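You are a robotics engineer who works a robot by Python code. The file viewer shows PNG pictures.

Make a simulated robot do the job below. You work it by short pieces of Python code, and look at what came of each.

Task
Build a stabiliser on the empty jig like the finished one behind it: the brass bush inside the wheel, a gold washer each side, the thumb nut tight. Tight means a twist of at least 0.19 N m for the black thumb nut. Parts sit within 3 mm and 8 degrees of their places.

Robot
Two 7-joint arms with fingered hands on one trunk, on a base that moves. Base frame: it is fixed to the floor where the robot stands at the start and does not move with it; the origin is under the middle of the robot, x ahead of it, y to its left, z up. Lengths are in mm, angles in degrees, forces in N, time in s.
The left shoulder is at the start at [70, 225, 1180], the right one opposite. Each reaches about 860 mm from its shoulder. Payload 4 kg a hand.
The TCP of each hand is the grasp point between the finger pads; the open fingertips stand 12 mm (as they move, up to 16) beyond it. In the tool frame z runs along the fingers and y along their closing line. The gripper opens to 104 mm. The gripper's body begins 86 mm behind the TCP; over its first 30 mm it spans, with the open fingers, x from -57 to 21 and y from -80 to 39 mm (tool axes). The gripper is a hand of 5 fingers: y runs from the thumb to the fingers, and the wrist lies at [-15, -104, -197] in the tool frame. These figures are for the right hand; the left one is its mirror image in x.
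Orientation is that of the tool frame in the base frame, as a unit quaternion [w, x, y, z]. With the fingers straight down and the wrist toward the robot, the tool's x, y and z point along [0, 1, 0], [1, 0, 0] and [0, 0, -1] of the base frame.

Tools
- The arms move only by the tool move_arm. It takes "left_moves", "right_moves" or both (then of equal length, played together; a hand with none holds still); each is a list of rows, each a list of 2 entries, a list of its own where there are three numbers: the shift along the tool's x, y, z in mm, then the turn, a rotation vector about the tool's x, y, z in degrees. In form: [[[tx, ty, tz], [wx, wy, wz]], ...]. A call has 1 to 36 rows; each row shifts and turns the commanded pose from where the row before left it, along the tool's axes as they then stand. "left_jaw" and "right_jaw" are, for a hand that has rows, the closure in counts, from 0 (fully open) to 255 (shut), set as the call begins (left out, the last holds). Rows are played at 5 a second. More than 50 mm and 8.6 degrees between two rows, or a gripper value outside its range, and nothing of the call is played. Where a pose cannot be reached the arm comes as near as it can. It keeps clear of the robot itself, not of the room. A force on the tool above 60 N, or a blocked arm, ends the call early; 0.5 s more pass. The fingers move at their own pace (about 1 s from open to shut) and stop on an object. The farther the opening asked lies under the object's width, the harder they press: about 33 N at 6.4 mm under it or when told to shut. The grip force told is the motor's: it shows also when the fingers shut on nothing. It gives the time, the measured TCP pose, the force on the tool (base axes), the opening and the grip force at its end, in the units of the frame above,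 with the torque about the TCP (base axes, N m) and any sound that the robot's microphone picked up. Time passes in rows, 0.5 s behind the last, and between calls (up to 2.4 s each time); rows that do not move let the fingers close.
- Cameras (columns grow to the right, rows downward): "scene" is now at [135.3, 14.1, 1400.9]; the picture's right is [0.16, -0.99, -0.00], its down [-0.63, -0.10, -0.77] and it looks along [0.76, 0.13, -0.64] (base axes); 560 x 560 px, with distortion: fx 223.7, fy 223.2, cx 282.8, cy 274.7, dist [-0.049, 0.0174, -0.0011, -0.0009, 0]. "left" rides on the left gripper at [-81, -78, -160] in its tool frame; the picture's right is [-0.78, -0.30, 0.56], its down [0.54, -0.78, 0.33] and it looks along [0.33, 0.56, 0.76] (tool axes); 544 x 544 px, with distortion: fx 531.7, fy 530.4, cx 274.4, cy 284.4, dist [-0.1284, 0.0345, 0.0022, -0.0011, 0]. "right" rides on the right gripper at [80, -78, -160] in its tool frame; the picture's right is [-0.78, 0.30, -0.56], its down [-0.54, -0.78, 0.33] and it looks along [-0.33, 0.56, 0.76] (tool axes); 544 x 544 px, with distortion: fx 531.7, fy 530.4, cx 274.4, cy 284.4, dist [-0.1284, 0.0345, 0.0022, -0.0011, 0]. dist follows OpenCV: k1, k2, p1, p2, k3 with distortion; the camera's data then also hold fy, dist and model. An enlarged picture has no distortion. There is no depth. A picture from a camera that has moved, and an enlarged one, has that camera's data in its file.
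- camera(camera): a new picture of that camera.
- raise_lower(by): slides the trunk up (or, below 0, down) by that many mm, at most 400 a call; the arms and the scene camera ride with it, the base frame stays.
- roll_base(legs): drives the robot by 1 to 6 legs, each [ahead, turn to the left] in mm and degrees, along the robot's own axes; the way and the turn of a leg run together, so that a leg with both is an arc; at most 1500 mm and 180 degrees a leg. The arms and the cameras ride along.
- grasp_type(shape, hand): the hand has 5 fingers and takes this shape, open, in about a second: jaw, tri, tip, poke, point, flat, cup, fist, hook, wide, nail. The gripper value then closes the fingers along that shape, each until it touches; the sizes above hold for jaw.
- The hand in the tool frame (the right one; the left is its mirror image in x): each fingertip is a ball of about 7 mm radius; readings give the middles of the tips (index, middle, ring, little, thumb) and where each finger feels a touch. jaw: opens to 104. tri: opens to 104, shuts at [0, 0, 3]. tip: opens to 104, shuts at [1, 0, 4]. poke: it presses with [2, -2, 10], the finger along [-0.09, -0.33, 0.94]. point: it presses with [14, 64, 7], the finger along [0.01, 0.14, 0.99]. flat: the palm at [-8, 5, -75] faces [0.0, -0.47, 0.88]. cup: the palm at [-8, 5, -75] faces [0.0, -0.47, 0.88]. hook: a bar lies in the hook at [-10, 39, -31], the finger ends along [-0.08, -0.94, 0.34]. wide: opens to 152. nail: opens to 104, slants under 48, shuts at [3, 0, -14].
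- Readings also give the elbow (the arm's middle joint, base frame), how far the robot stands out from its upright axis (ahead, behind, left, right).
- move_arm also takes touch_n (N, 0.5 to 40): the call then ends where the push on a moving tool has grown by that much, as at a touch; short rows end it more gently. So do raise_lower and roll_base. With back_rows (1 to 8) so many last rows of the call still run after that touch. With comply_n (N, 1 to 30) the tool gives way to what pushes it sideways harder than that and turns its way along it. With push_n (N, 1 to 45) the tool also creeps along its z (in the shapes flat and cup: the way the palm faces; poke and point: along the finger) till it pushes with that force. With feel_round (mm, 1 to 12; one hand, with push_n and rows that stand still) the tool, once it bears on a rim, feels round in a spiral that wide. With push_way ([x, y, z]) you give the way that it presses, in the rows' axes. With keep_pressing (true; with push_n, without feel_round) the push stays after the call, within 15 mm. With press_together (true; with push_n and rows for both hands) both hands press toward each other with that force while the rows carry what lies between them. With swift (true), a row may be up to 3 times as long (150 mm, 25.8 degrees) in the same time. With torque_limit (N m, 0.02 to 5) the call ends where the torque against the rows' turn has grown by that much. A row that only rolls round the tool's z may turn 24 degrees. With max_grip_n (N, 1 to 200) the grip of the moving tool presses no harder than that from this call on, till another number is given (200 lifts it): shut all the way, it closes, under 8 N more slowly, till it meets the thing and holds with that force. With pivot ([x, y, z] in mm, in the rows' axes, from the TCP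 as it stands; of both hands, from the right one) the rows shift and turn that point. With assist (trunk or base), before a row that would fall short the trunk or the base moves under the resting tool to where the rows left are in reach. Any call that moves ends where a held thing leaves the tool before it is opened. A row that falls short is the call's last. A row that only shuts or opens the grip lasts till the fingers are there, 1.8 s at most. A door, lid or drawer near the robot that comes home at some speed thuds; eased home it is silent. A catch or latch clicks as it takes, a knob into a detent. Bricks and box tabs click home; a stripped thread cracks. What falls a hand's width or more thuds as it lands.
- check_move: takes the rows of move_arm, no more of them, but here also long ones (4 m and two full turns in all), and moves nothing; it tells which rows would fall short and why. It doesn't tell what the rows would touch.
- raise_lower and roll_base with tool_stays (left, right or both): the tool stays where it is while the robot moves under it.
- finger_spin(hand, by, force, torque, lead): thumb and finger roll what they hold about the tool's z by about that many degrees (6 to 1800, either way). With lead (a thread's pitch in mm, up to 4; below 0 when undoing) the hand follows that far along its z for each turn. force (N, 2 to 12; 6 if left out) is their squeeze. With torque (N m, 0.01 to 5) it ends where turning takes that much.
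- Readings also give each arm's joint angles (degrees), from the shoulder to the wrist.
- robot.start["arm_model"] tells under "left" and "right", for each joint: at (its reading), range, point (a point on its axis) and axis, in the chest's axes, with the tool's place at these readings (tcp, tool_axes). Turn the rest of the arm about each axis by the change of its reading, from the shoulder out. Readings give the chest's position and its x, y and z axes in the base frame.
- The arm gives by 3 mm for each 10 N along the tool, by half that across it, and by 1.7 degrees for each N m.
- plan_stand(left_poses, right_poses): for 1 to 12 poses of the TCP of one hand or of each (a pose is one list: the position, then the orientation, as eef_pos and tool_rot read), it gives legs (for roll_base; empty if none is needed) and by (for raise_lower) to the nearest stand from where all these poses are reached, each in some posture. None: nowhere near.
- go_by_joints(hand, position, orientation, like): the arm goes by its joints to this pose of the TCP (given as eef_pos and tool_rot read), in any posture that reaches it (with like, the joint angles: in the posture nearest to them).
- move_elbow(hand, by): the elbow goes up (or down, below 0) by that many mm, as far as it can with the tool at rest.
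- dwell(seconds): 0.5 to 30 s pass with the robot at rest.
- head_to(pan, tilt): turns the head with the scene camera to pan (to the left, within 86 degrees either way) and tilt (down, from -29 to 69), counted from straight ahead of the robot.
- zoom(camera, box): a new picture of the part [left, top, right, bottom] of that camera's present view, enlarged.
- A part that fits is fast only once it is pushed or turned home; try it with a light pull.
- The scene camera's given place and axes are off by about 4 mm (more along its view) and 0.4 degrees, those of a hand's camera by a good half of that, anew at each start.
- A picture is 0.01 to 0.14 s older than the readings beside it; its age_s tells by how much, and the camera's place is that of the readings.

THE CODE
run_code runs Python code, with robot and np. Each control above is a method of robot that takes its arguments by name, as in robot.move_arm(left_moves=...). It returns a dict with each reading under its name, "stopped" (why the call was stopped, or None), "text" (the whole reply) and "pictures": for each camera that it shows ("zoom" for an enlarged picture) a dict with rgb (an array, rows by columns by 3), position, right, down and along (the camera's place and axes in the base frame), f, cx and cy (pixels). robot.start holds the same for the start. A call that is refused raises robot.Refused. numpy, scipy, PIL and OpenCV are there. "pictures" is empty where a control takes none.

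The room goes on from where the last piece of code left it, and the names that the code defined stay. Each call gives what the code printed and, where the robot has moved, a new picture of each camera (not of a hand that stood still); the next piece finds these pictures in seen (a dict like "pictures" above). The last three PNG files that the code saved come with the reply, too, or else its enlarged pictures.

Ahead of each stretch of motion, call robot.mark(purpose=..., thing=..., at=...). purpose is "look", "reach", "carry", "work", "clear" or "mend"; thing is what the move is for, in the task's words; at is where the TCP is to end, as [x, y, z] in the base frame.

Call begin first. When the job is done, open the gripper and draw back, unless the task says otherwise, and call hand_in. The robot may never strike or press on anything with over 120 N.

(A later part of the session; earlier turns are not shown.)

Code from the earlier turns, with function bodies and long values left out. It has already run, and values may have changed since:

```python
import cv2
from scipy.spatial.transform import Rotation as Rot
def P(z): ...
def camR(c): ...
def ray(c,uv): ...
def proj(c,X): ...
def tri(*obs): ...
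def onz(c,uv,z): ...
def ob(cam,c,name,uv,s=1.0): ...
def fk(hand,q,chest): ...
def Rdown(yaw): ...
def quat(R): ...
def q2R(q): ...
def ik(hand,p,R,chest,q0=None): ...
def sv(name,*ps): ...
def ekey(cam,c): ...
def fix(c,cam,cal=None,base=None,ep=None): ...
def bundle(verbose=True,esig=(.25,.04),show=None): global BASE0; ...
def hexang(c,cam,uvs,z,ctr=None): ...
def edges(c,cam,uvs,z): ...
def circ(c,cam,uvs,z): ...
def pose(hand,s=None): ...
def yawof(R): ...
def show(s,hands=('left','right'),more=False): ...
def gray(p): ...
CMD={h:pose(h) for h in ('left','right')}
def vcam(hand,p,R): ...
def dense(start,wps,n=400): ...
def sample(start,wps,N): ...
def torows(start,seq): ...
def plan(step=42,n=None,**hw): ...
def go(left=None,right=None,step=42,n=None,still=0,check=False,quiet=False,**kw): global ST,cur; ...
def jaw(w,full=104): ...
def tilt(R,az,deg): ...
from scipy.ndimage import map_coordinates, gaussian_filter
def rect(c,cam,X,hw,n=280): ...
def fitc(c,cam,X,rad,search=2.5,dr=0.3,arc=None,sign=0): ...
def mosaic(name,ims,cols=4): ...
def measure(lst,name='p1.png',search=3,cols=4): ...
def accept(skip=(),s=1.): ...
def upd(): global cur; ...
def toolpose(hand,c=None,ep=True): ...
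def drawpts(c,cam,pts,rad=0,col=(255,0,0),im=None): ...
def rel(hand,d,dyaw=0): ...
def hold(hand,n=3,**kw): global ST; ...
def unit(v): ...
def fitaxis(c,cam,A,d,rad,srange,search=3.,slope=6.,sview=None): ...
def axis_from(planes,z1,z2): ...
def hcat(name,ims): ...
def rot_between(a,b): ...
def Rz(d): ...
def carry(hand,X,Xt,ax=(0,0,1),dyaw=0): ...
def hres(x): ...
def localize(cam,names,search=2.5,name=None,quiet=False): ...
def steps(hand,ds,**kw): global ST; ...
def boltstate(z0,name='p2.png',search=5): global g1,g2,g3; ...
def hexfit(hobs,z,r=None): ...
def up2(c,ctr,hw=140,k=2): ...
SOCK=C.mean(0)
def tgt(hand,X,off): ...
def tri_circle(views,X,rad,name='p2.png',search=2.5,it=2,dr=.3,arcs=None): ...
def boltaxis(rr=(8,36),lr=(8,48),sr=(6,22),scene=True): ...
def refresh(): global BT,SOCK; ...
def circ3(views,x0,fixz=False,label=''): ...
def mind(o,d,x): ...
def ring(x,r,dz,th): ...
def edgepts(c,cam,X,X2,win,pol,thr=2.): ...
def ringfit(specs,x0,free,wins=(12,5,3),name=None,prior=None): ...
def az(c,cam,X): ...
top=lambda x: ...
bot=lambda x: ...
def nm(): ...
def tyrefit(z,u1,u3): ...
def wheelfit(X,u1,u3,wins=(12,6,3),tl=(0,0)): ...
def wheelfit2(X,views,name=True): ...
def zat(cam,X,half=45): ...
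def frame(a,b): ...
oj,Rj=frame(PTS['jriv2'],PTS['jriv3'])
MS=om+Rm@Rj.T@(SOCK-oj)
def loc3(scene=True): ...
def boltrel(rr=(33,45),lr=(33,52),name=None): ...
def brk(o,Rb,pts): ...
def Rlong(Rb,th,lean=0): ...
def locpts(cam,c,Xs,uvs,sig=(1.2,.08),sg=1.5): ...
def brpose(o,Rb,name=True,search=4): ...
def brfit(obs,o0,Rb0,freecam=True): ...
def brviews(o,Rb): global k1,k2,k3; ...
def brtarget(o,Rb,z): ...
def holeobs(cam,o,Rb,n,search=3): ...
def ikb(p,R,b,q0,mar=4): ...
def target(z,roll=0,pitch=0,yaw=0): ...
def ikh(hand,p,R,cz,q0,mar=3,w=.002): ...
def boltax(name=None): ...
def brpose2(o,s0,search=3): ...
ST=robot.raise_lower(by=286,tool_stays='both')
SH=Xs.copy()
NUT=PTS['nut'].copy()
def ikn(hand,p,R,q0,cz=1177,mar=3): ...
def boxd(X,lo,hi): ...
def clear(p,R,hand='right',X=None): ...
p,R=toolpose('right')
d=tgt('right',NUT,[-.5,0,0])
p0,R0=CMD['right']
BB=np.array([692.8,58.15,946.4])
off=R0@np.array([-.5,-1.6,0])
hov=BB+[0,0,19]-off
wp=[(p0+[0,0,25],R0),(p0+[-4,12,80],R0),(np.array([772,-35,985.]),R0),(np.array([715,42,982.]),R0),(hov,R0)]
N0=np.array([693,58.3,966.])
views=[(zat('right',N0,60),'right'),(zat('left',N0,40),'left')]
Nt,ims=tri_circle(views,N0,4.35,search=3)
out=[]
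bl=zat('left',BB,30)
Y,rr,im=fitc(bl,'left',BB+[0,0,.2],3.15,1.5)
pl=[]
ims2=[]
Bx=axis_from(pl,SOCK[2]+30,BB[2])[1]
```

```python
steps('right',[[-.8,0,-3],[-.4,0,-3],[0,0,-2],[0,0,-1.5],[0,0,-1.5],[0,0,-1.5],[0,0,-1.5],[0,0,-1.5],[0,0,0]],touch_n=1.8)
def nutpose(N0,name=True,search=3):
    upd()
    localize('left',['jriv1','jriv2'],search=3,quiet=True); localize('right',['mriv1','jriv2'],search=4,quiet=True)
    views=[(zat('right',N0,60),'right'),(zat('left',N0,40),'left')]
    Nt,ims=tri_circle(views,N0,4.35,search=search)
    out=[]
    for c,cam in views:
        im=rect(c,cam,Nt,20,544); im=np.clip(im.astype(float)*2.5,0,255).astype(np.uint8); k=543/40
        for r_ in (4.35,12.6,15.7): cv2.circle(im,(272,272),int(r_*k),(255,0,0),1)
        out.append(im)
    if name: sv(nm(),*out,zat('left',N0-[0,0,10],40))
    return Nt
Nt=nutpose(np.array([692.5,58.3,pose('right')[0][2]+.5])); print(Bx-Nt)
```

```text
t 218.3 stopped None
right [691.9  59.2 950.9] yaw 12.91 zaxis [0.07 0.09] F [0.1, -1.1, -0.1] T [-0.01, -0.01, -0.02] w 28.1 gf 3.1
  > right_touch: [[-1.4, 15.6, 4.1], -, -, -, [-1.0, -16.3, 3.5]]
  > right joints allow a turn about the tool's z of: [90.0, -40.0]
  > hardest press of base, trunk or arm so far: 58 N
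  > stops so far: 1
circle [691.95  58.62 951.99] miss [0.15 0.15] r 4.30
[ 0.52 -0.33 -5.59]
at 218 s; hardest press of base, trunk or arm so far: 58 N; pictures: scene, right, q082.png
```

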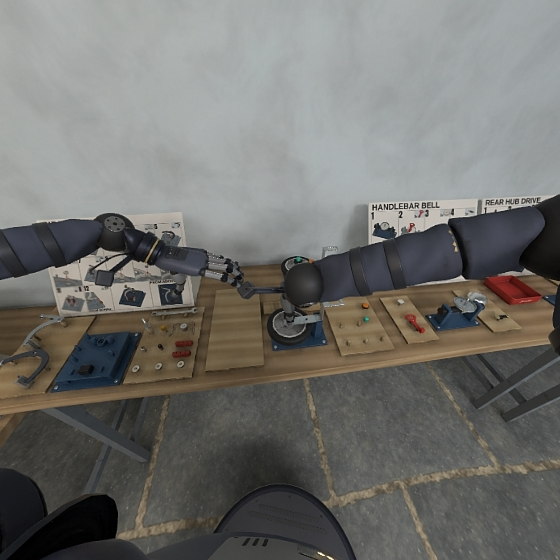

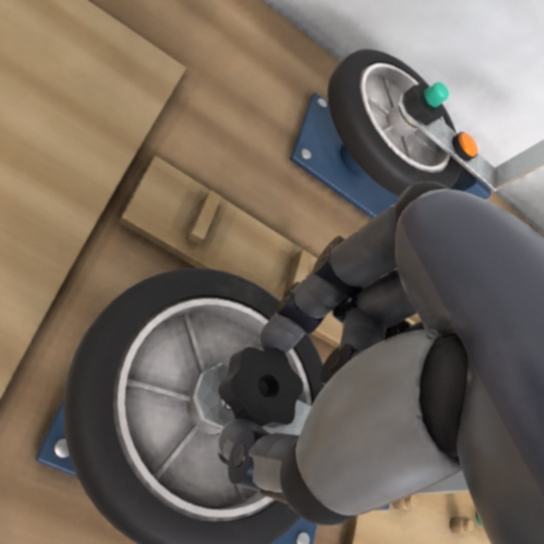

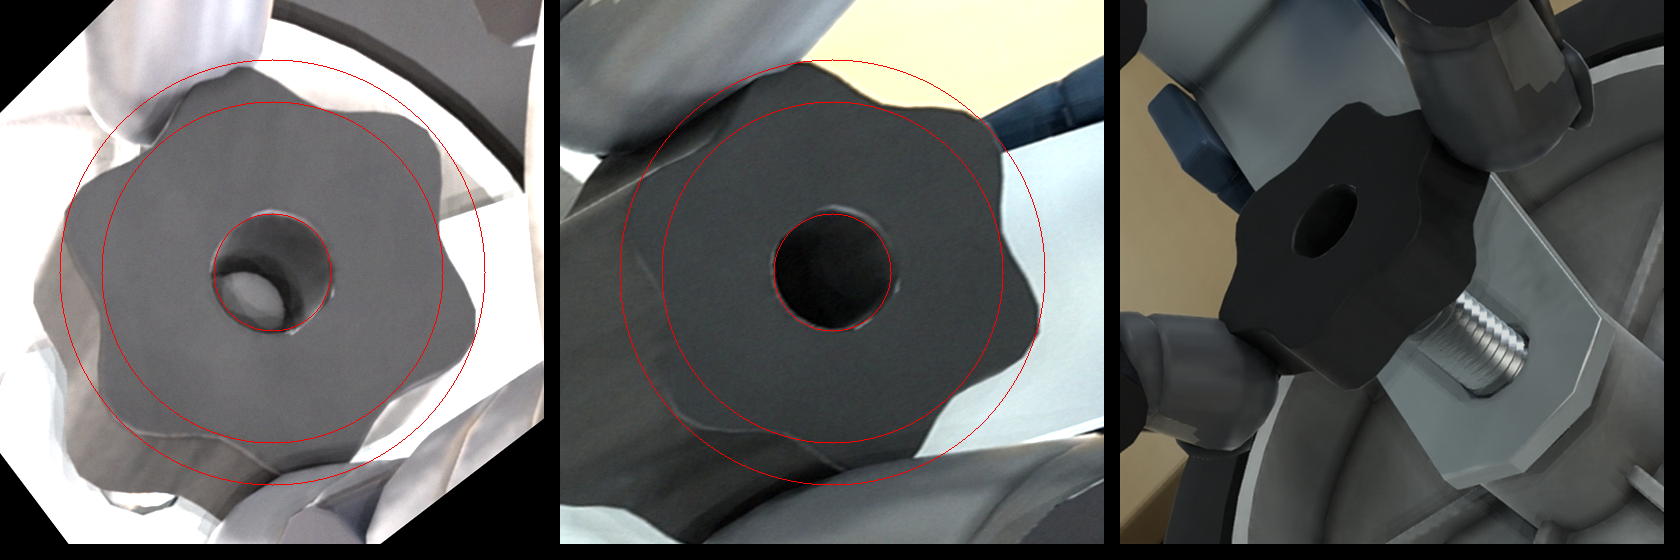

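```python
steps('right',[[.3,-.2,-2]]+[[0,0,-2]]*7+[[0,0,0]],touch_n=2)
Nt=nutpose(np.array([692.4,58.3,pose('right')[0][2]+1.])); print(Bx-Nt)
```

```text
t 220.0 stopped stopped in row 6 (right hand): the force on the tool changed by as much as was asked; the commanded pose now lies on the row's line, as far along as the tool got
right [694.1  58.1 945.2] yaw 12.91 zaxis [0.07 0.09] F [-0.6, 1.1, -0.2] T [0.02, -0.01, 0.0] w 26.4 gf 3.6
  > right_touch: [[-0.6, 14.6, 3.2], -, -, -, [-0.9, -14.6, 3.1]]
  > right joints allow a turn about the tool's z of: [90.0, -40.0]
  > hardest press of base, trunk or arm so far: 58 N
  > stops so far: 1
  > stopped in row 6 (right hand): the force on the tool changed by as much as was asked; the commanded pose now lies on the row's line, as far along as the tool got
circle [695.97  53.33 941.05] miss [0.77 0.77] r 4.08
[-3.5   4.96  5.35]
at 220 s; hardest press of base, trunk or arm so far: 58 N; pictures: scene, right, q083.png
```

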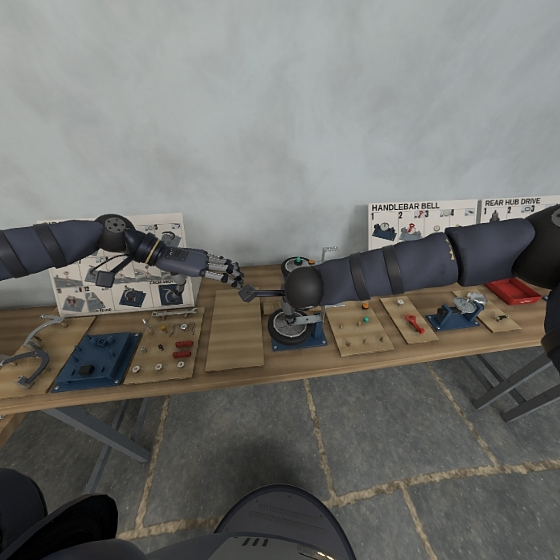

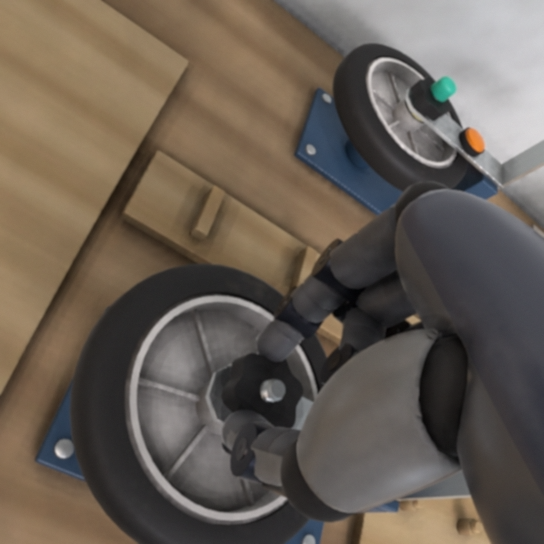

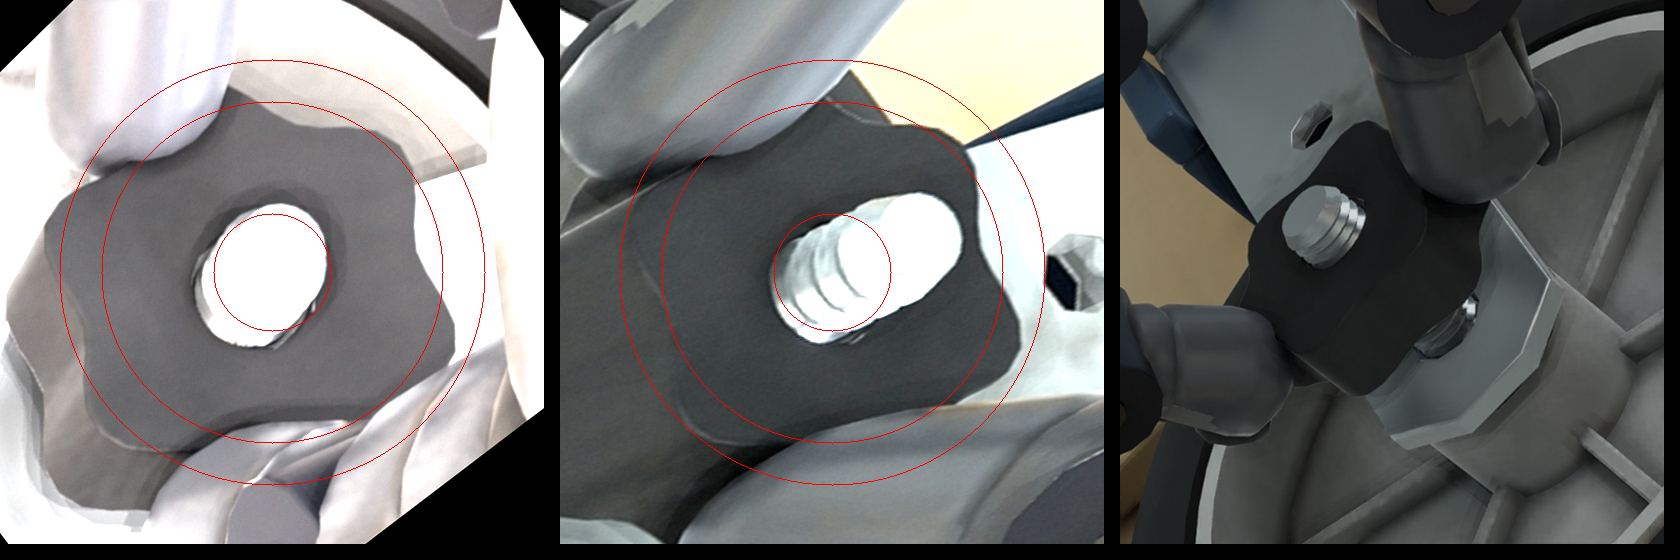

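```python
localize('left',['jriv1','jriv2'],search=3,name=nm()); localize('right',['mriv1','jriv2'],search=4); localize('scene',['jriv2','jriv3'],search=4)
N0=np.array([692.5,58.3,944.])
zl=zat('left',N0-[0,0,8],45); zr=zat('right',N0,60); zs=zat('scene',N0-[0,0,25],30)
pts=[[692.5,58.3,z] for z in (923.5,935,940,946.5)]
sv(nm(),drawpts(zl,'left',pts),drawpts(zr,'right',pts),drawpts(zs,'scene',pts))
Bt,ims=tri_circle([(zl,'left'),(zr,'right')],np.array([692.5,58.3,947.5]),3.15,search=2.5); mosaic(nm(),ims)
```

```text
left epoch [ 0.71  0.04 -0.12  0.   -0.04  0.  ] res px {'jriv1': 0.5, 'jriv2': 0.1}
right epoch [ 0.28  0.23  0.13  0.   -0.    0.02] res px {'mriv1': 0.5, 'jriv2': 0.5}
scene epoch [-0.08 -0.18  0.06 -0.02  0.01 -0.  ] res px {'jriv2': 0.3, 'jriv3': 0.1}
circle [692.78  56.34 946.09] miss [0.61 0.61] r 3.61
at 220 s; hardest press of base, trunk or arm so far: 58 N; pictures: q084.png, q085.png, q086.png
```

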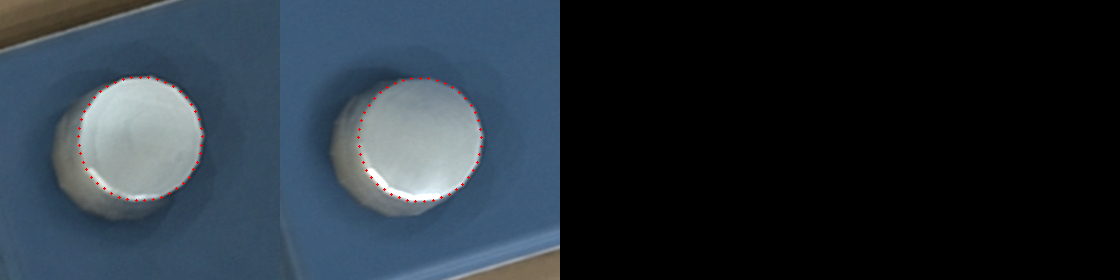

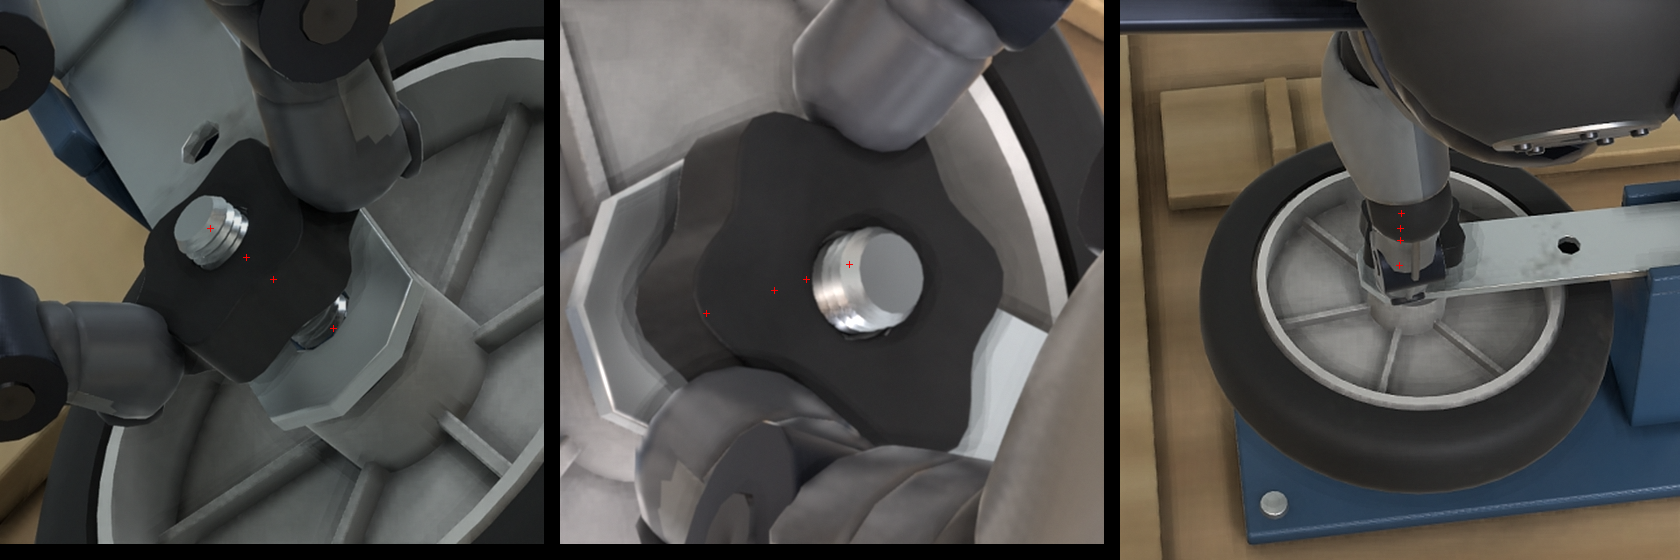

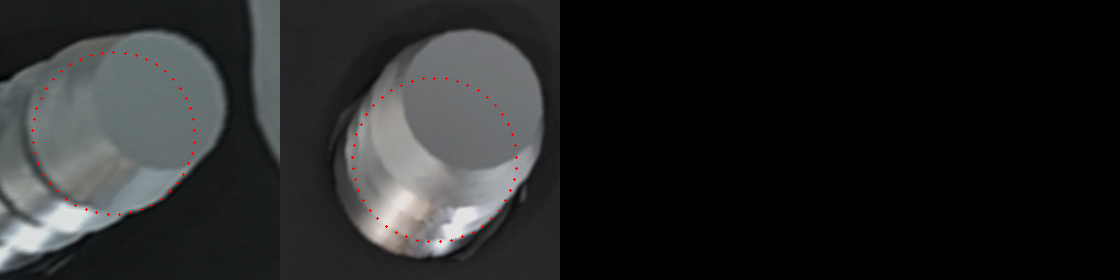

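```python
Bt,e=tri((fix(zl,'left'),(192.5,217)),(fix(zr,'right'),(331.5,270))); print('bolt top',Bt,e)
Bt,ims=tri_circle([(zl,'left'),(zr,'right')],Bt,3.15,search=.7)
s0=SH; Xs,i2=tri_circle([(zat('left',s0,45),'left'),(zat('scene',s0,20),'scene')],s0,3.25,search=3)
mosaic(nm(),ims+i2)
out=[]
for c,cam in ((zl,'left'),(zr,'right')):
    im=rect(c,cam,Bt-[0,0,4.3],20,544); im=np.clip(im.astype(float)*2.5,0,255).astype(np.uint8); k=543/40
    for r_ in (4.35,12.6,15.7): cv2.circle(im,(272,272),int(r_*k),(255,0,0),1)
    out.append(im)
sv(nm(),*out,zat('left',[692,58,915],75)); print(toolpose('right')[0],CMD['right'][0],ST['right_fingertips'])
```

```text
bolt top [694.34  55.24 947.13] [0. 0.]
circle [694.47  54.94 946.67] miss [0.04 0.04] r 3.12
circle [707.49  10.35 924.37] miss [0.02 0.02] r 3.25
[693.49  58.83 944.63] [694.1  58.1 945.2] [[-0.1, 16.5, 3.5], [-7.7, -2.1, -54.4], [-25.5, -5.8, -61.0], [-35.7, -6.3, -66.6], [0.0, -19.1, 2.0]]
at 220 s; hardest press of base, trunk or arm so far: 58 N; pictures: q087.png, q088.png
```

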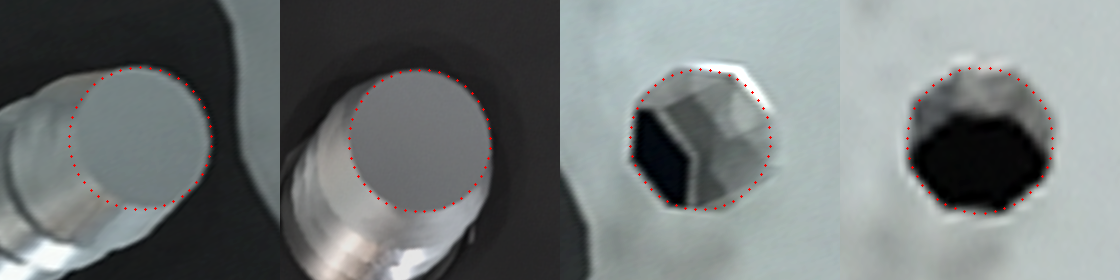

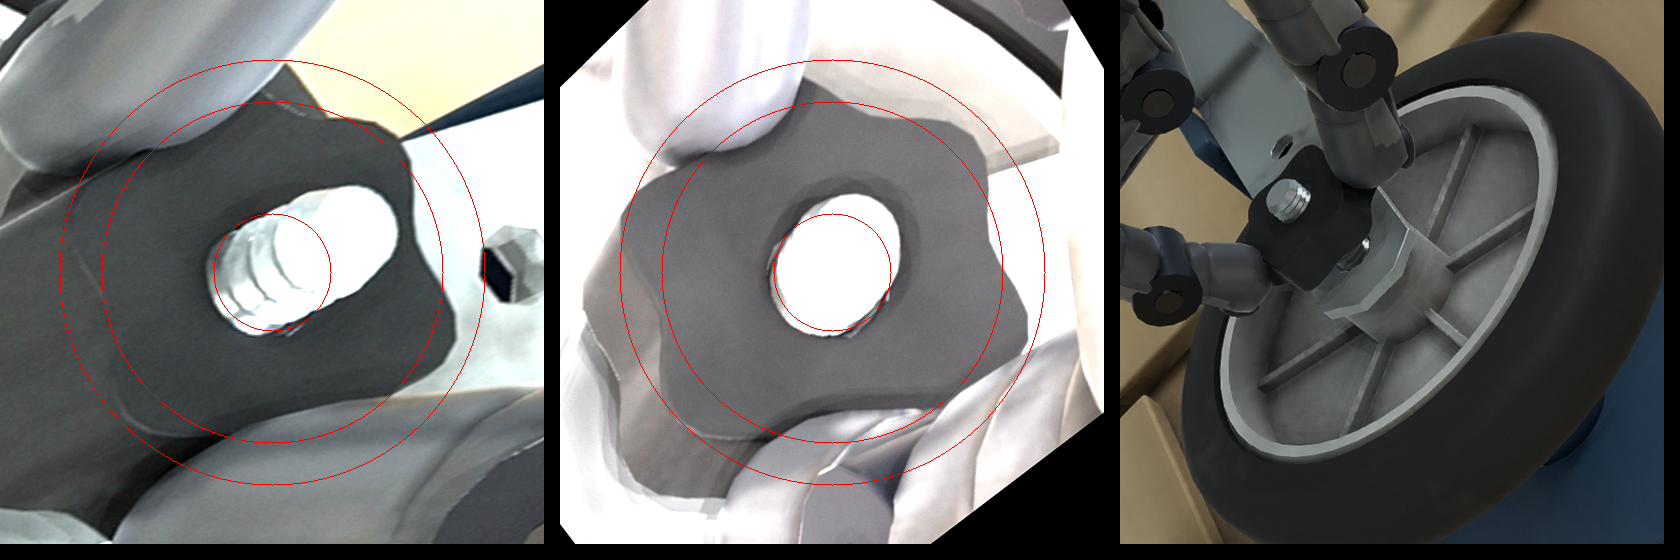

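```python
robot.mark(purpose='work',thing='thumb nut',at=[693,58,940])
steps('right',[[0,0,0],[0,0,0],[-.3,-.2,-2.5],[-.3,-.2,-2.3],[0,0,0]],right_jaw=jaw(40))
def boltpose(guess,search=2.5):
    upd()
    localize('left',['jriv1','jriv2'],search=3,quiet=True); localize('right',['mriv1','jriv2'],search=4,quiet=True); localize('scene',['jriv2','jriv3'],search=4,quiet=True)
    global zl,zr
    zl=zat('left',np.array([692.5,58.3,936]),45); zr=zat('right',np.array([692.5,58.3,942]),70)
    pts=[[692.6,58.3,z] for z in (923.5,935,940,946.5)]
    sv(nm(),drawpts(zl,'left',pts),drawpts(zr,'right',pts),zat('scene',[700,40,915],32))
    print('tool',toolpose('right')[0])
boltpose(None)
```

```text
t 221.9 stopped None
right [692.8  58.4 939.6] yaw 12.91 zaxis [0.07 0.09] F [-0.8, 0.2, -0.2] T [0.03, 0.02, -0.03] w 39.6 gf 0.0
  > right joints allow a turn about the tool's z of: [80.0, -40.0]
  > hardest press of base, trunk or arm so far: 58 N
  > stops so far: 1
tool [692.68  57.93 940.14]
at 222 s; hardest press of base, trunk or arm so far: 58 N; pictures: scene, right, q089.png
```

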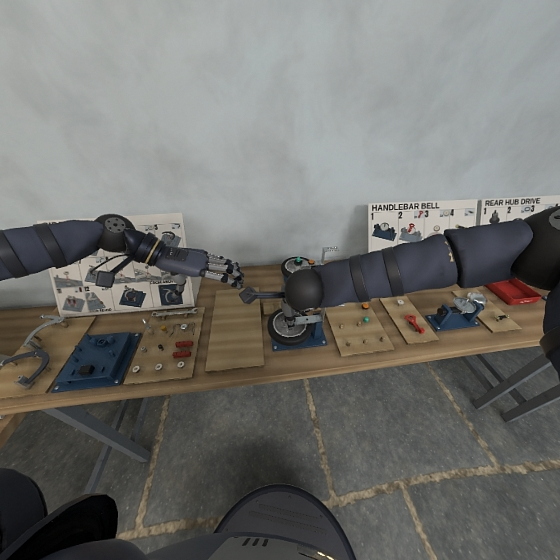

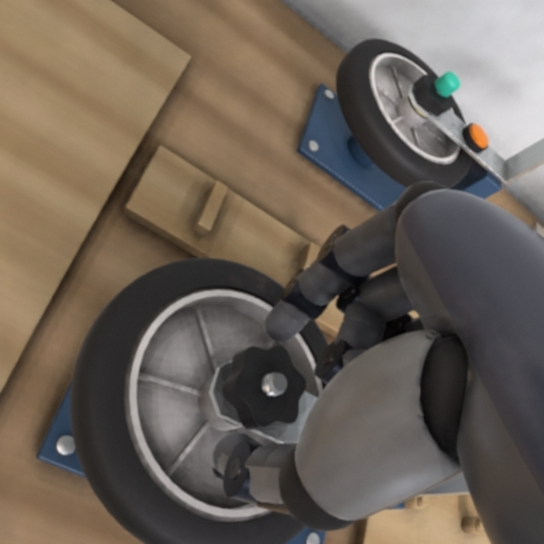

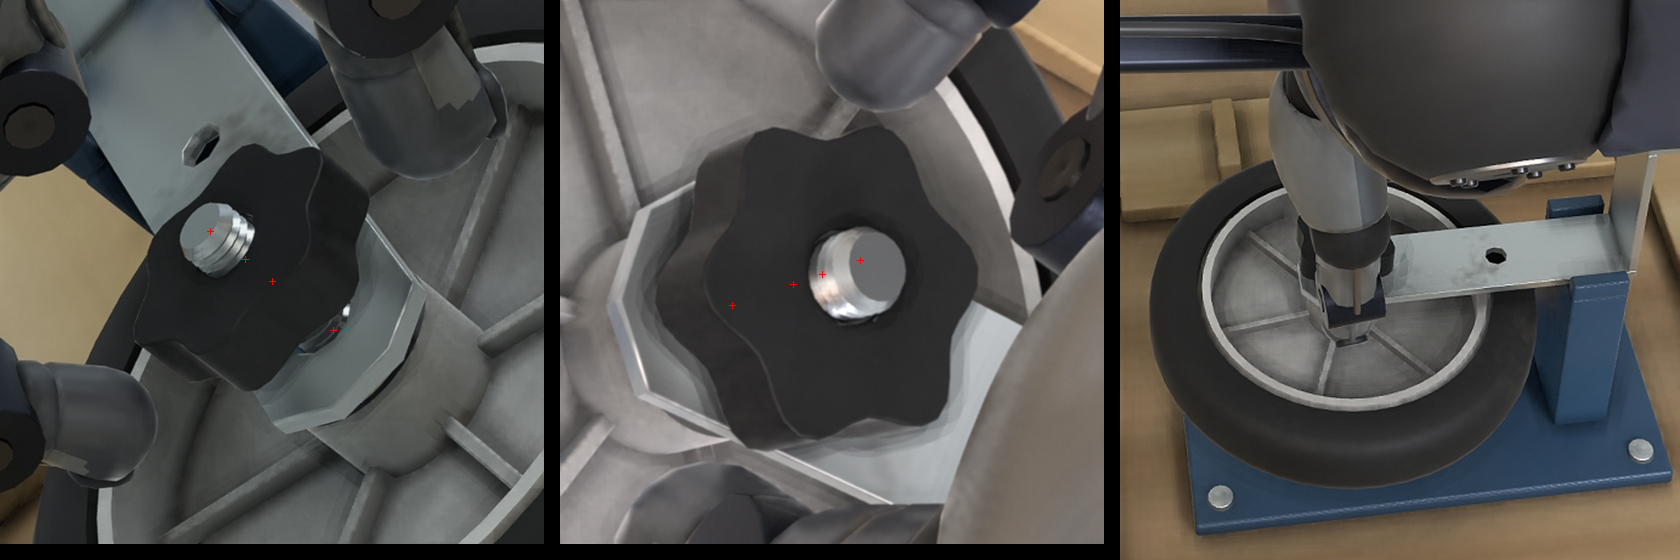

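```python
Bt,e=tri((fix(zl,'left'),(200.5,223.5)),(fix(zr,'right'),(317.5,266.5))); print('bolt top',Bt,e)
Bt,ims=tri_circle([(zl,'left'),(zr,'right')],Bt,3.15,search=.7)
s0=SH; Xs,i2=tri_circle([(zat('left',s0,45),'left'),(zat('scene',s0,20),'scene')],s0,3.25,search=3)
def nutz(c,cam,ctr,z0,name=None):
    """height of the nut's top face from its lobed outline"""
    from scipy.optimize import minimize
    cf=fix(c,cam); im=gaussian_filter(c['rgb'].astype(float).mean(2),1.2); gy,gx=np.gradient(im); g=np.hypot(gx,gy)
    th=np.radians(np.arange(0,360,2.))
    def outline(q):
        r=14.15+1.45*np.cos(6*(th-np.radians(q[1]))); return proj(cf,np.stack([ctr[0]+r*np.cos(th),ctr[1]+r*np.sin(th),0*th+q[0]],1))
    def sc(q):
        uv=outline(q); return np.minimum(map_coordinates(g,[uv[:,1],uv[:,0]],order=1),2.5).mean()
    best=max((sc((z,a)),z,a) for z in np.arange(z0-5,z0+5,.25) for a in range(0,60,2))
    im2=np.clip(c['rgb']*2.,0,255).astype(np.uint8)
    for u,v in outline(best[1:])[::2]: cv2.circle(im2,(int(u),int(v)),1,(255,0,0),-1)
    return best,im2
b1,i1=nutz(zl,'left',Bt,942); b2,i2=nutz(zr,'right',Bt,942); print(b1,b2); sv(nm(),i1,i2)
```

```text
bolt top [693.32  56.67 946.89] [0.14 0.14]
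circle [693.55  56.61 946.7 ] miss [0.23 0.23] r 3.13
circle [707.48  10.45 924.31] miss [0.01 0.01] r 3.27
(np.float64(1.7066842085454128), np.float64(942.0), 14) (np.float64(2.270291733966636), np.float64(941.25), 14)
at 222 s; hardest press of base, trunk or arm so far: 58 N; pictures: q090.png
```

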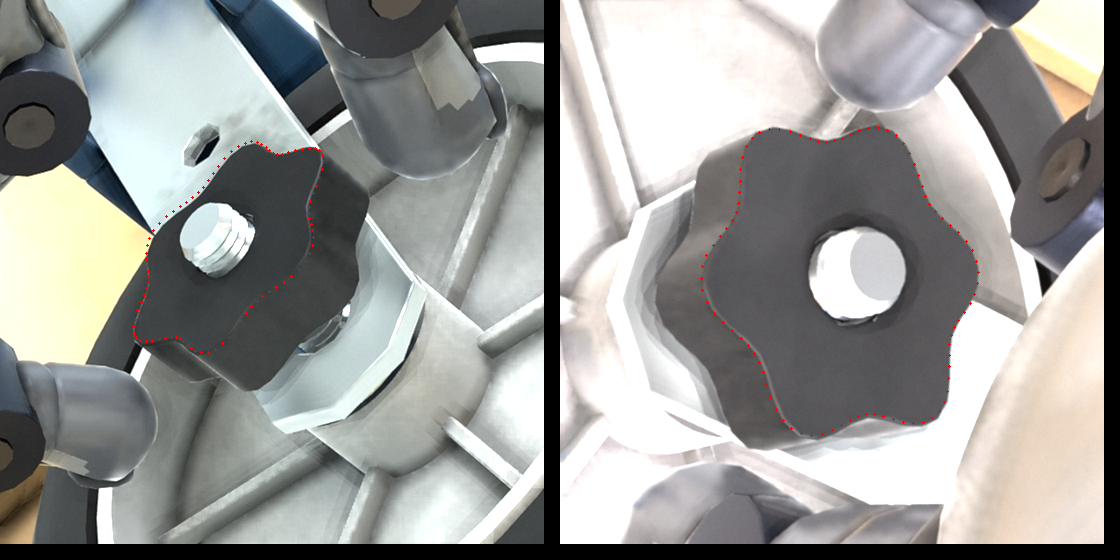

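```python
ST=robot.finger_spin(hand='right',by=720,force=5,torque=0.24,lead=1.25); show(ST,('right',),more=True)
CMD['right']=pose('right'); boltpose(None)
Bt2,ims=tri_circle([(zl,'left'),(zr,'right')],Bt,3.15,search=2.5)
b1,i1=nutz(zl,'left',Bt2,940); b2,i2=nutz(zr,'right',Bt2,940); print(b1,b2); sv(nm(),i1,i2,ims[0],ims[1])
```

```text
t 260.2 stopped None
right [693.2  57.7 937.9] yaw 12.91 zaxis [0.14 0.18] F [-0.8, 0.2, 0.2] T [0.0, 0.05, 0.01] w 29.1 gf 0.1
  tips [[10.1, 24.2, 4.5], [-8.2, -3.2, -47.9], [-25.5, -6.6, -55.0], [-36.2, -7.1, -62.2], [-9.0, -22.9, 4.2]] q [107.6, 8.7, -116.7, 103.7, -119.4, 59.9, -84.5] elbow [562.8, -258.6, 1268.7]
  > left_mean force: [0.07, 0.09, 0.0]
  > right_mean force: [-0.37, -0.13, 0.17]
  > hardest press of base, trunk or arm so far: 58 N
  > stops so far: 1
  > fingers rolled: 719.0
  > strokes: 18
tool [692.83  58.43 937.36]
circle [692.82  58.43 946.36] miss [0.21 0.21] r 3.18
(np.float64(1.8594859651454974), np.float64(938.75), 2) (np.float64(2.0366749487460534), np.float64(938.0), 4)
at 260 s; hardest press of base, trunk or arm so far: 58 N; pictures: scene, right, q091.png
```

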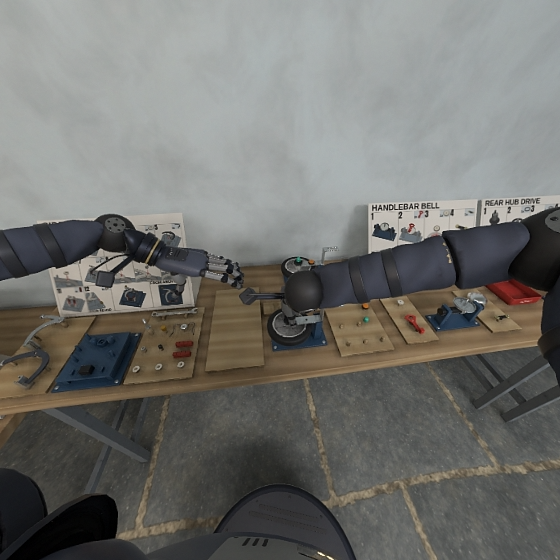

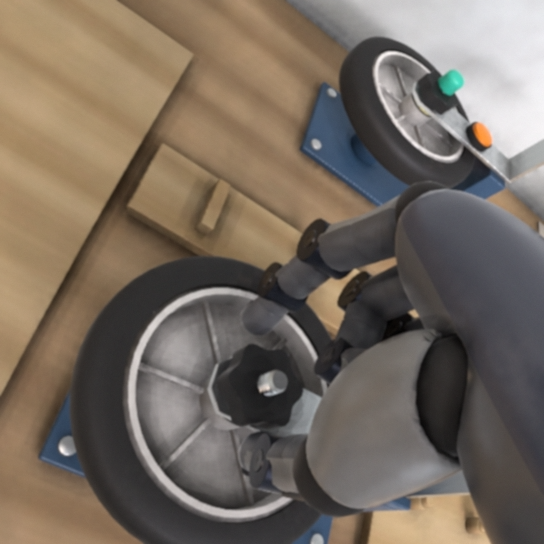

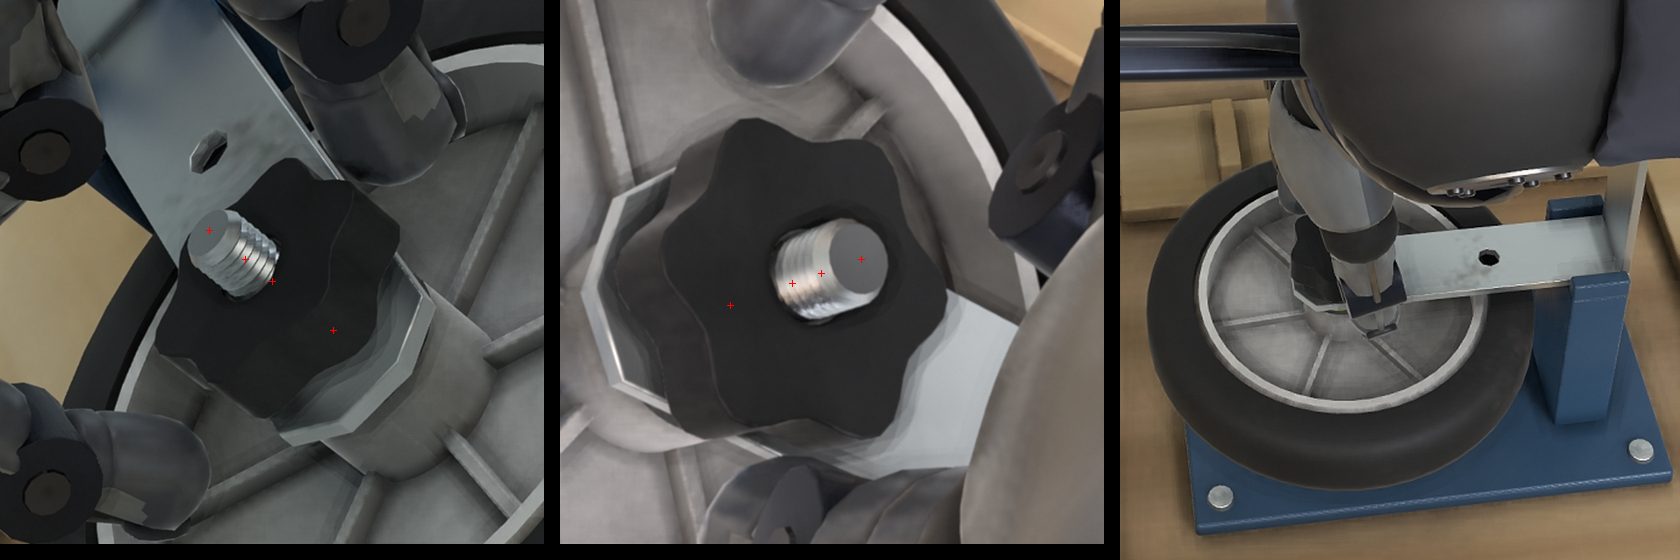

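```python
ST=robot.finger_spin(hand='right',by=1080,force=7,torque=0.26,lead=1.25); show(ST,('right',),more=True)
CMD['right']=pose('right'); boltpose(None)
Bt2,ims=tri_circle([(zl,'left'),(zr,'right')],Bt2,3.15,search=2.5)
b1,i1=nutz(zl,'left',Bt2,937); b2,i2=nutz(zr,'right',Bt2,937); print(b1,b2); sv(nm(),i1,i2,ims[0],ims[1])
```

```text
t 340.8 stopped it turns too hard, or the strokes slip, at about 0.22 N m
right [691.5  67.4 936.2] yaw 30.00 zaxis [0.11 0.2 ] F [-0.2, -0.3, 0.1] T [0.03, -0.02, 0.02] w 46.7 gf 0.0
  tips [[0.2, 31.6, 3.7], [-9.0, -4.0, -47.6], [-25.5, -6.6, -55.0], [-36.1, -8.0, -61.8], [0.2, -31.9, 3.1]] q [105.2, 12.6, -115.1, 103.3, -119.6, 50.1, -102.9] elbow [564.4, -281.9, 1255.4]
  > hardest press of base, trunk or arm so far: 58 N
  > stops so far: 1
  > fingers rolled: 630.0
  > strokes: 15
  > stopped: it turns too hard, or the strokes slip, at about 0.22 N m
tool [692.51  66.75 932.2 ]
circle [692.04  56.48 948.27] miss [0.17 0.17] r 2.86
(np.float64(1.1383825147094664), np.float64(932.25), 22) (np.float64(1.2699449843570771), np.float64(932.25), 42)
at 341 s; hardest press of base, trunk or arm so far: 58 N; pictures: scene, right, q093.png
```

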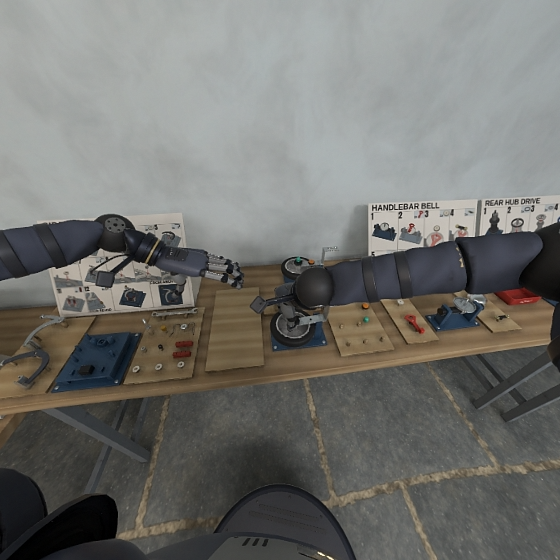

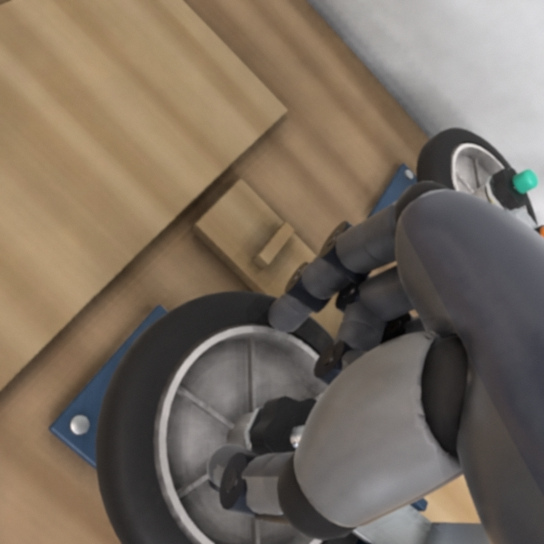

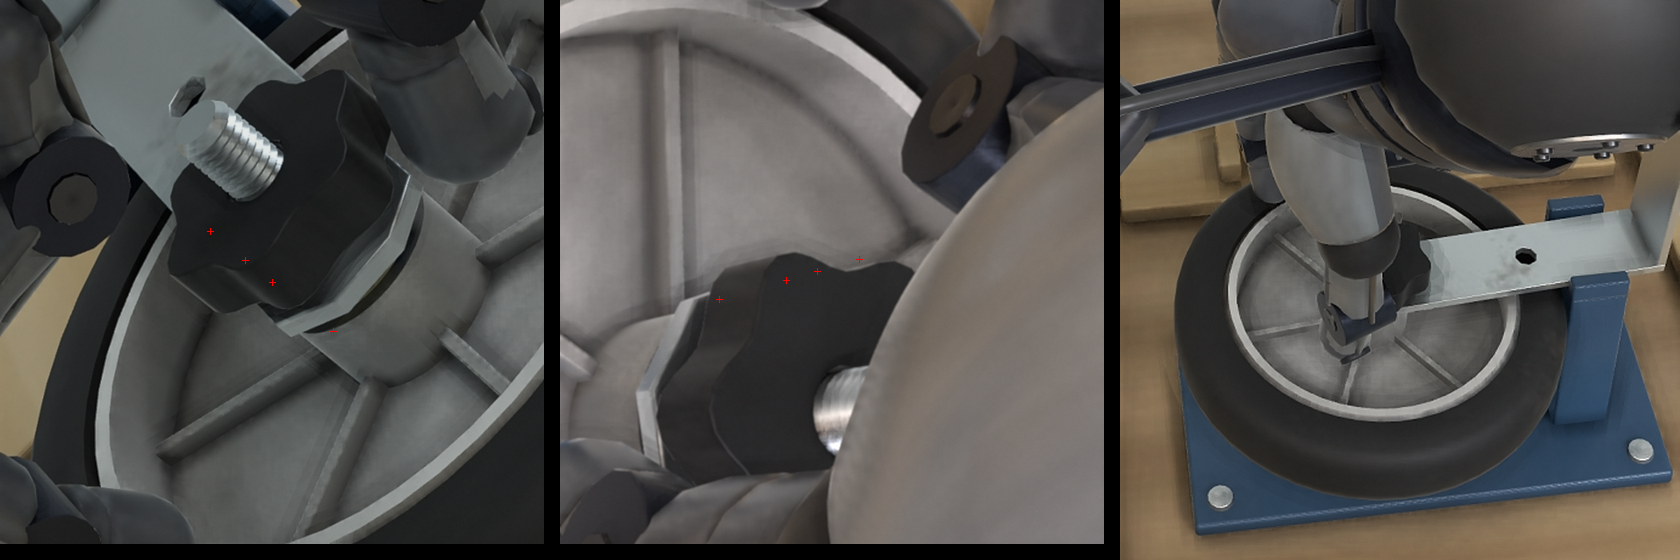

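```python
print(ST['text'])
sv(nm(),zat('left',[692,52,905],100),zat('scene',[700,30,915],45),zat('right',[690,55,925],150))
```

```text
t: 340.8
left_eef_pos: [661.7, 248.0, 1025.9]
left_tool_rot: [0.115, 0.988, 0.074, 0.072]
left_force: [-0.1, 0.2, 0.3]
left_ft_torque: [0.02, 0.01, 0.05]
left_grip_width: 151.7
left_grip_force: 0.0
left_shape: wide
left_fingertips: [[-5.2, 82.5, -15.3], [11.5, 82.4, -12.9], [27.4, 82.9, -16.7], [44.8, 76.3, -35.5], [-0.5, -84.4, -14.4]]
left_joint angles: [126.3, 70.6, -131.4, 105.7, 145.3, -49.3, -74.8]
left_elbow: [355.9, 531.5, 1242.7]
right_eef_pos: [691.5, 67.4, 936.2]
right_tool_rot: [0.0, 0.5, 0.866, 0.002]
right_force: [-0.2, -0.3, 0.1]
right_ft_torque: [0.03, -0.02, 0.02]
right_grip_width: 46.7
right_grip_force: 0.0
right_shape: tip
right_fingertips: [[0.2, 31.6, 3.7], [-9.0, -4.0, -47.6], [-25.5, -6.6, -55.0], [-36.1, -8.0, -61.8], [0.2, -31.9, 3.1]]
right_joint angles: [105.2, 12.6, -115.1, 103.3, -119.6, 50.1, -102.9]
right_elbow: [564.4, -281.9, 1255.4]
trunk travel left (down, up): [-674.0, 266.0]
robot x, y, heading: [177.7, 3.0, -0.0]
stands out: [566.0, 270.0, 605.0, 345.0]
chest position: [177.5, -0.8, 1178.7]
chest axes: [[1.0, -0.0019, -0.0002], [0.0019, 1.0, 0.0002], [0.0002, -0.0002, 1.0]]
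head pan, tilt: [9.4, 39.7]
hardest press of base, trunk or arm so far: 58 N
stops so far: 1
fingers rolled: 630.0
strokes: 15
stopped: it turns too hard, or the strokes slip, at about 0.22 N m
at 341 s; hardest press of base, trunk or arm so far: 58 N; pictures: q095.png
```

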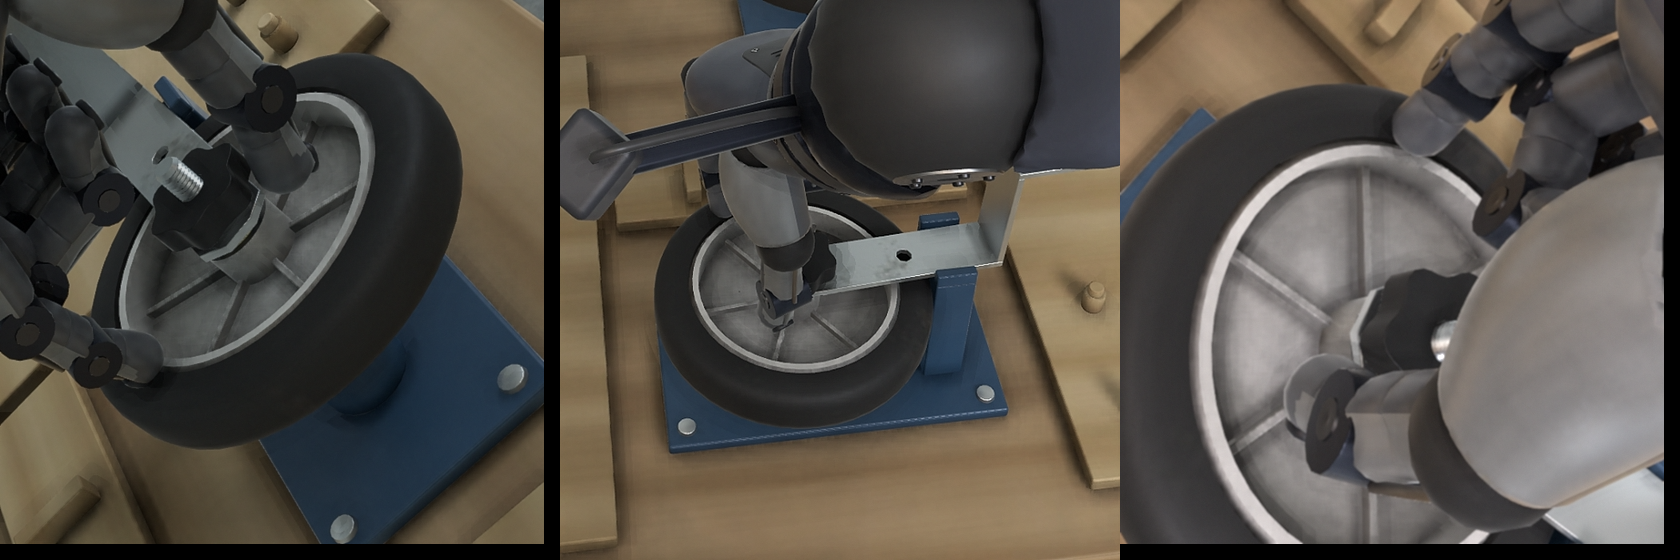

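```python
localize('left',['jriv1','jriv2'],search=3); localize('scene',['jriv2','jriv3'],search=4); localize('right',['jriv2','mriv1'],search=4,name=nm())
kl=zat('left',[692,52,905],100); ks=zat('scene',[700,30,915],45); kr=zat('right',[690,55,925],150)
zl=zat('left',np.array([692.5,50,936]),45)
s0,e=tri((fix(kl,'left'),(163,157)),(fix(ks,'scene'),(343.5,255.5))); print(s0,e)
Xs,i2=tri_circle([(zat('left',s0,45),'left'),(zat('scene',s0,20),'scene')],s0,3.25,search=2); print('small hole jig',Rj.T@(Xs-[692.8,58.2,0]))
xw=wheelfit2(np.array([690,48,920.]),[(kl,'left'),(ks,'scene'),(kr,'right')])
```

```text
left epoch [ 0.73 -0.03 -0.13 -0.   -0.04  0.  ] res px {'jriv1': 0.6, 'jriv2': 0.2}
scene epoch [-0.09 -0.14  0.05 -0.02  0.01 -0.  ] res px {'jriv2': 0.3, 'jriv3': 0.0}
right epoch [-0.76  0.05  4.91  0.1   0.03 -0.09] res px {'jriv2': 1.6, 'mriv1': 19.0}
[707.7    1.19 924.77] [0.35 0.35]
circle [707.27   1.19 925.92] miss [0.13 0.13] r 3.22
small hole jig [ 58.77  -2.55 925.92]
fit [688.42  47.04 921.95   0.82  -2.62] sd [0.06 0.06 0.07 0.08 0.08] med res 0.25 298
at 341 s; hardest press of base, trunk or arm so far: 58 N; pictures: q096.png, q097.png
```

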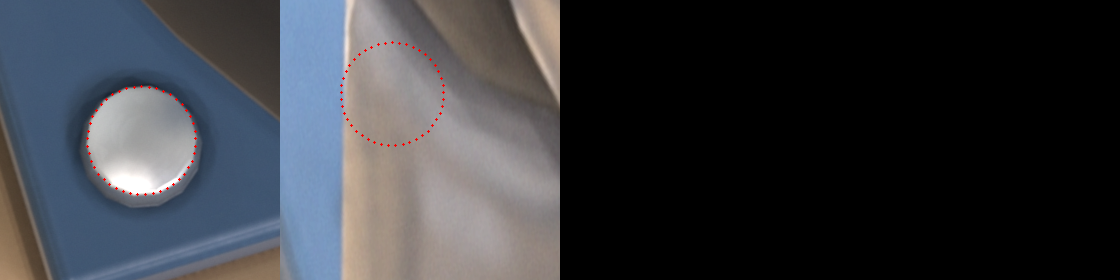

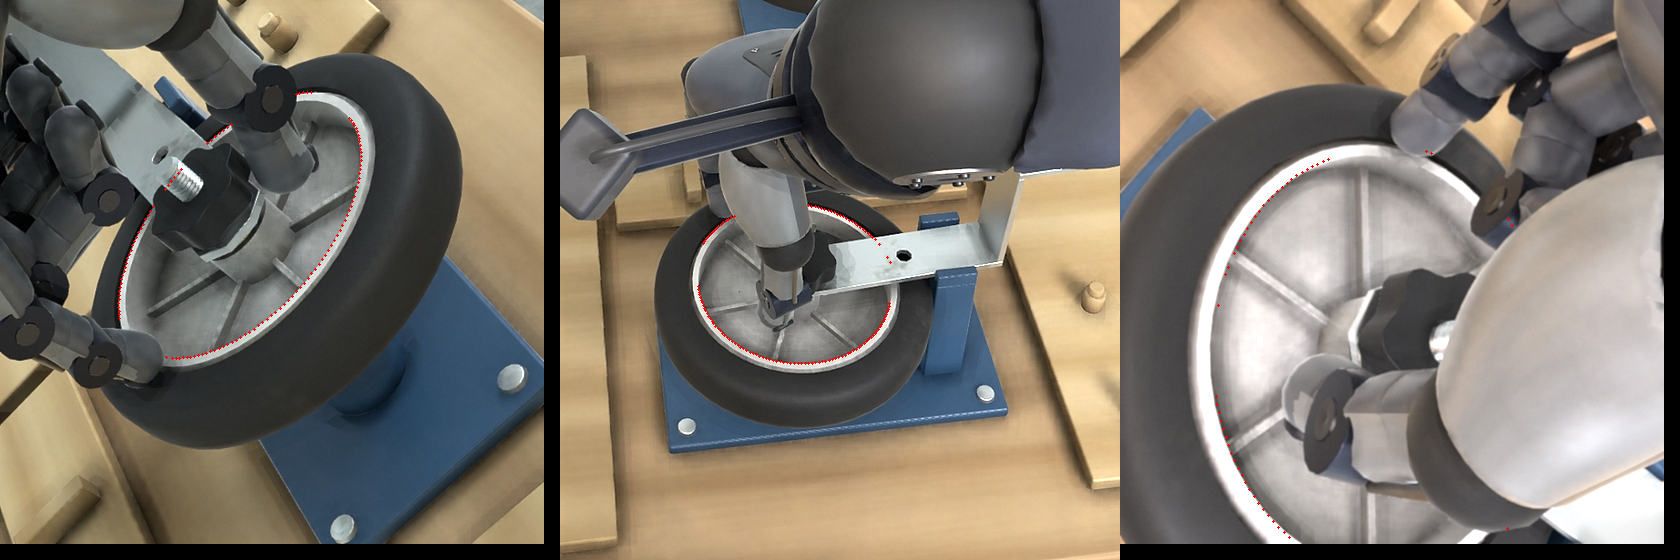

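```python
localize('right',['jriv2'],search=4)
kr=zat('right',[690,55,925],150)
xw=wheelfit2(xw[:3],[(kl,'left'),(ks,'scene'),(kr,'right')],name=False)
ax=Rot.from_rotvec(np.radians([-xw[4],xw[3],0])).as_matrix()[:,2]; print('axis',ax)
zl=zat('left',np.array([689,46,940]),36); zr=zat('right',np.array([689,46,940]),60); zs=zat('scene',np.array([689,46,935]),14)
pts=[xw[:3]+ax*h for h in (6.9,20,29.4)]
zm=zat('scene',MS+[0,0,45],14)
sv(nm(),drawpts(zl,'left',pts),drawpts(zr,'right',pts),drawpts(zs,'scene',pts))
zz=zat('left',SOCK+[0,0,-5],40); zs2=zat('scene',SOCK+[0,0,-5],25)
sv(nm(),np.clip(zz['rgb']*2.,0,255).astype(np.uint8),zs2,zm)
```

```text
right epoch [ 0.58 -0.89  0.37 -0.03 -0.02 -0.  ] res px {'jriv2': 0.5}
fit [688.49  47.04 921.93   0.9   -2.59] sd [0.05 0.04 0.06 0.07 0.07] med res 0.26 328
axis [ 0.02 -0.05  1.  ]
at 341 s; hardest press of base, trunk or arm so far: 58 N; pictures: q098.png, q099.png
```

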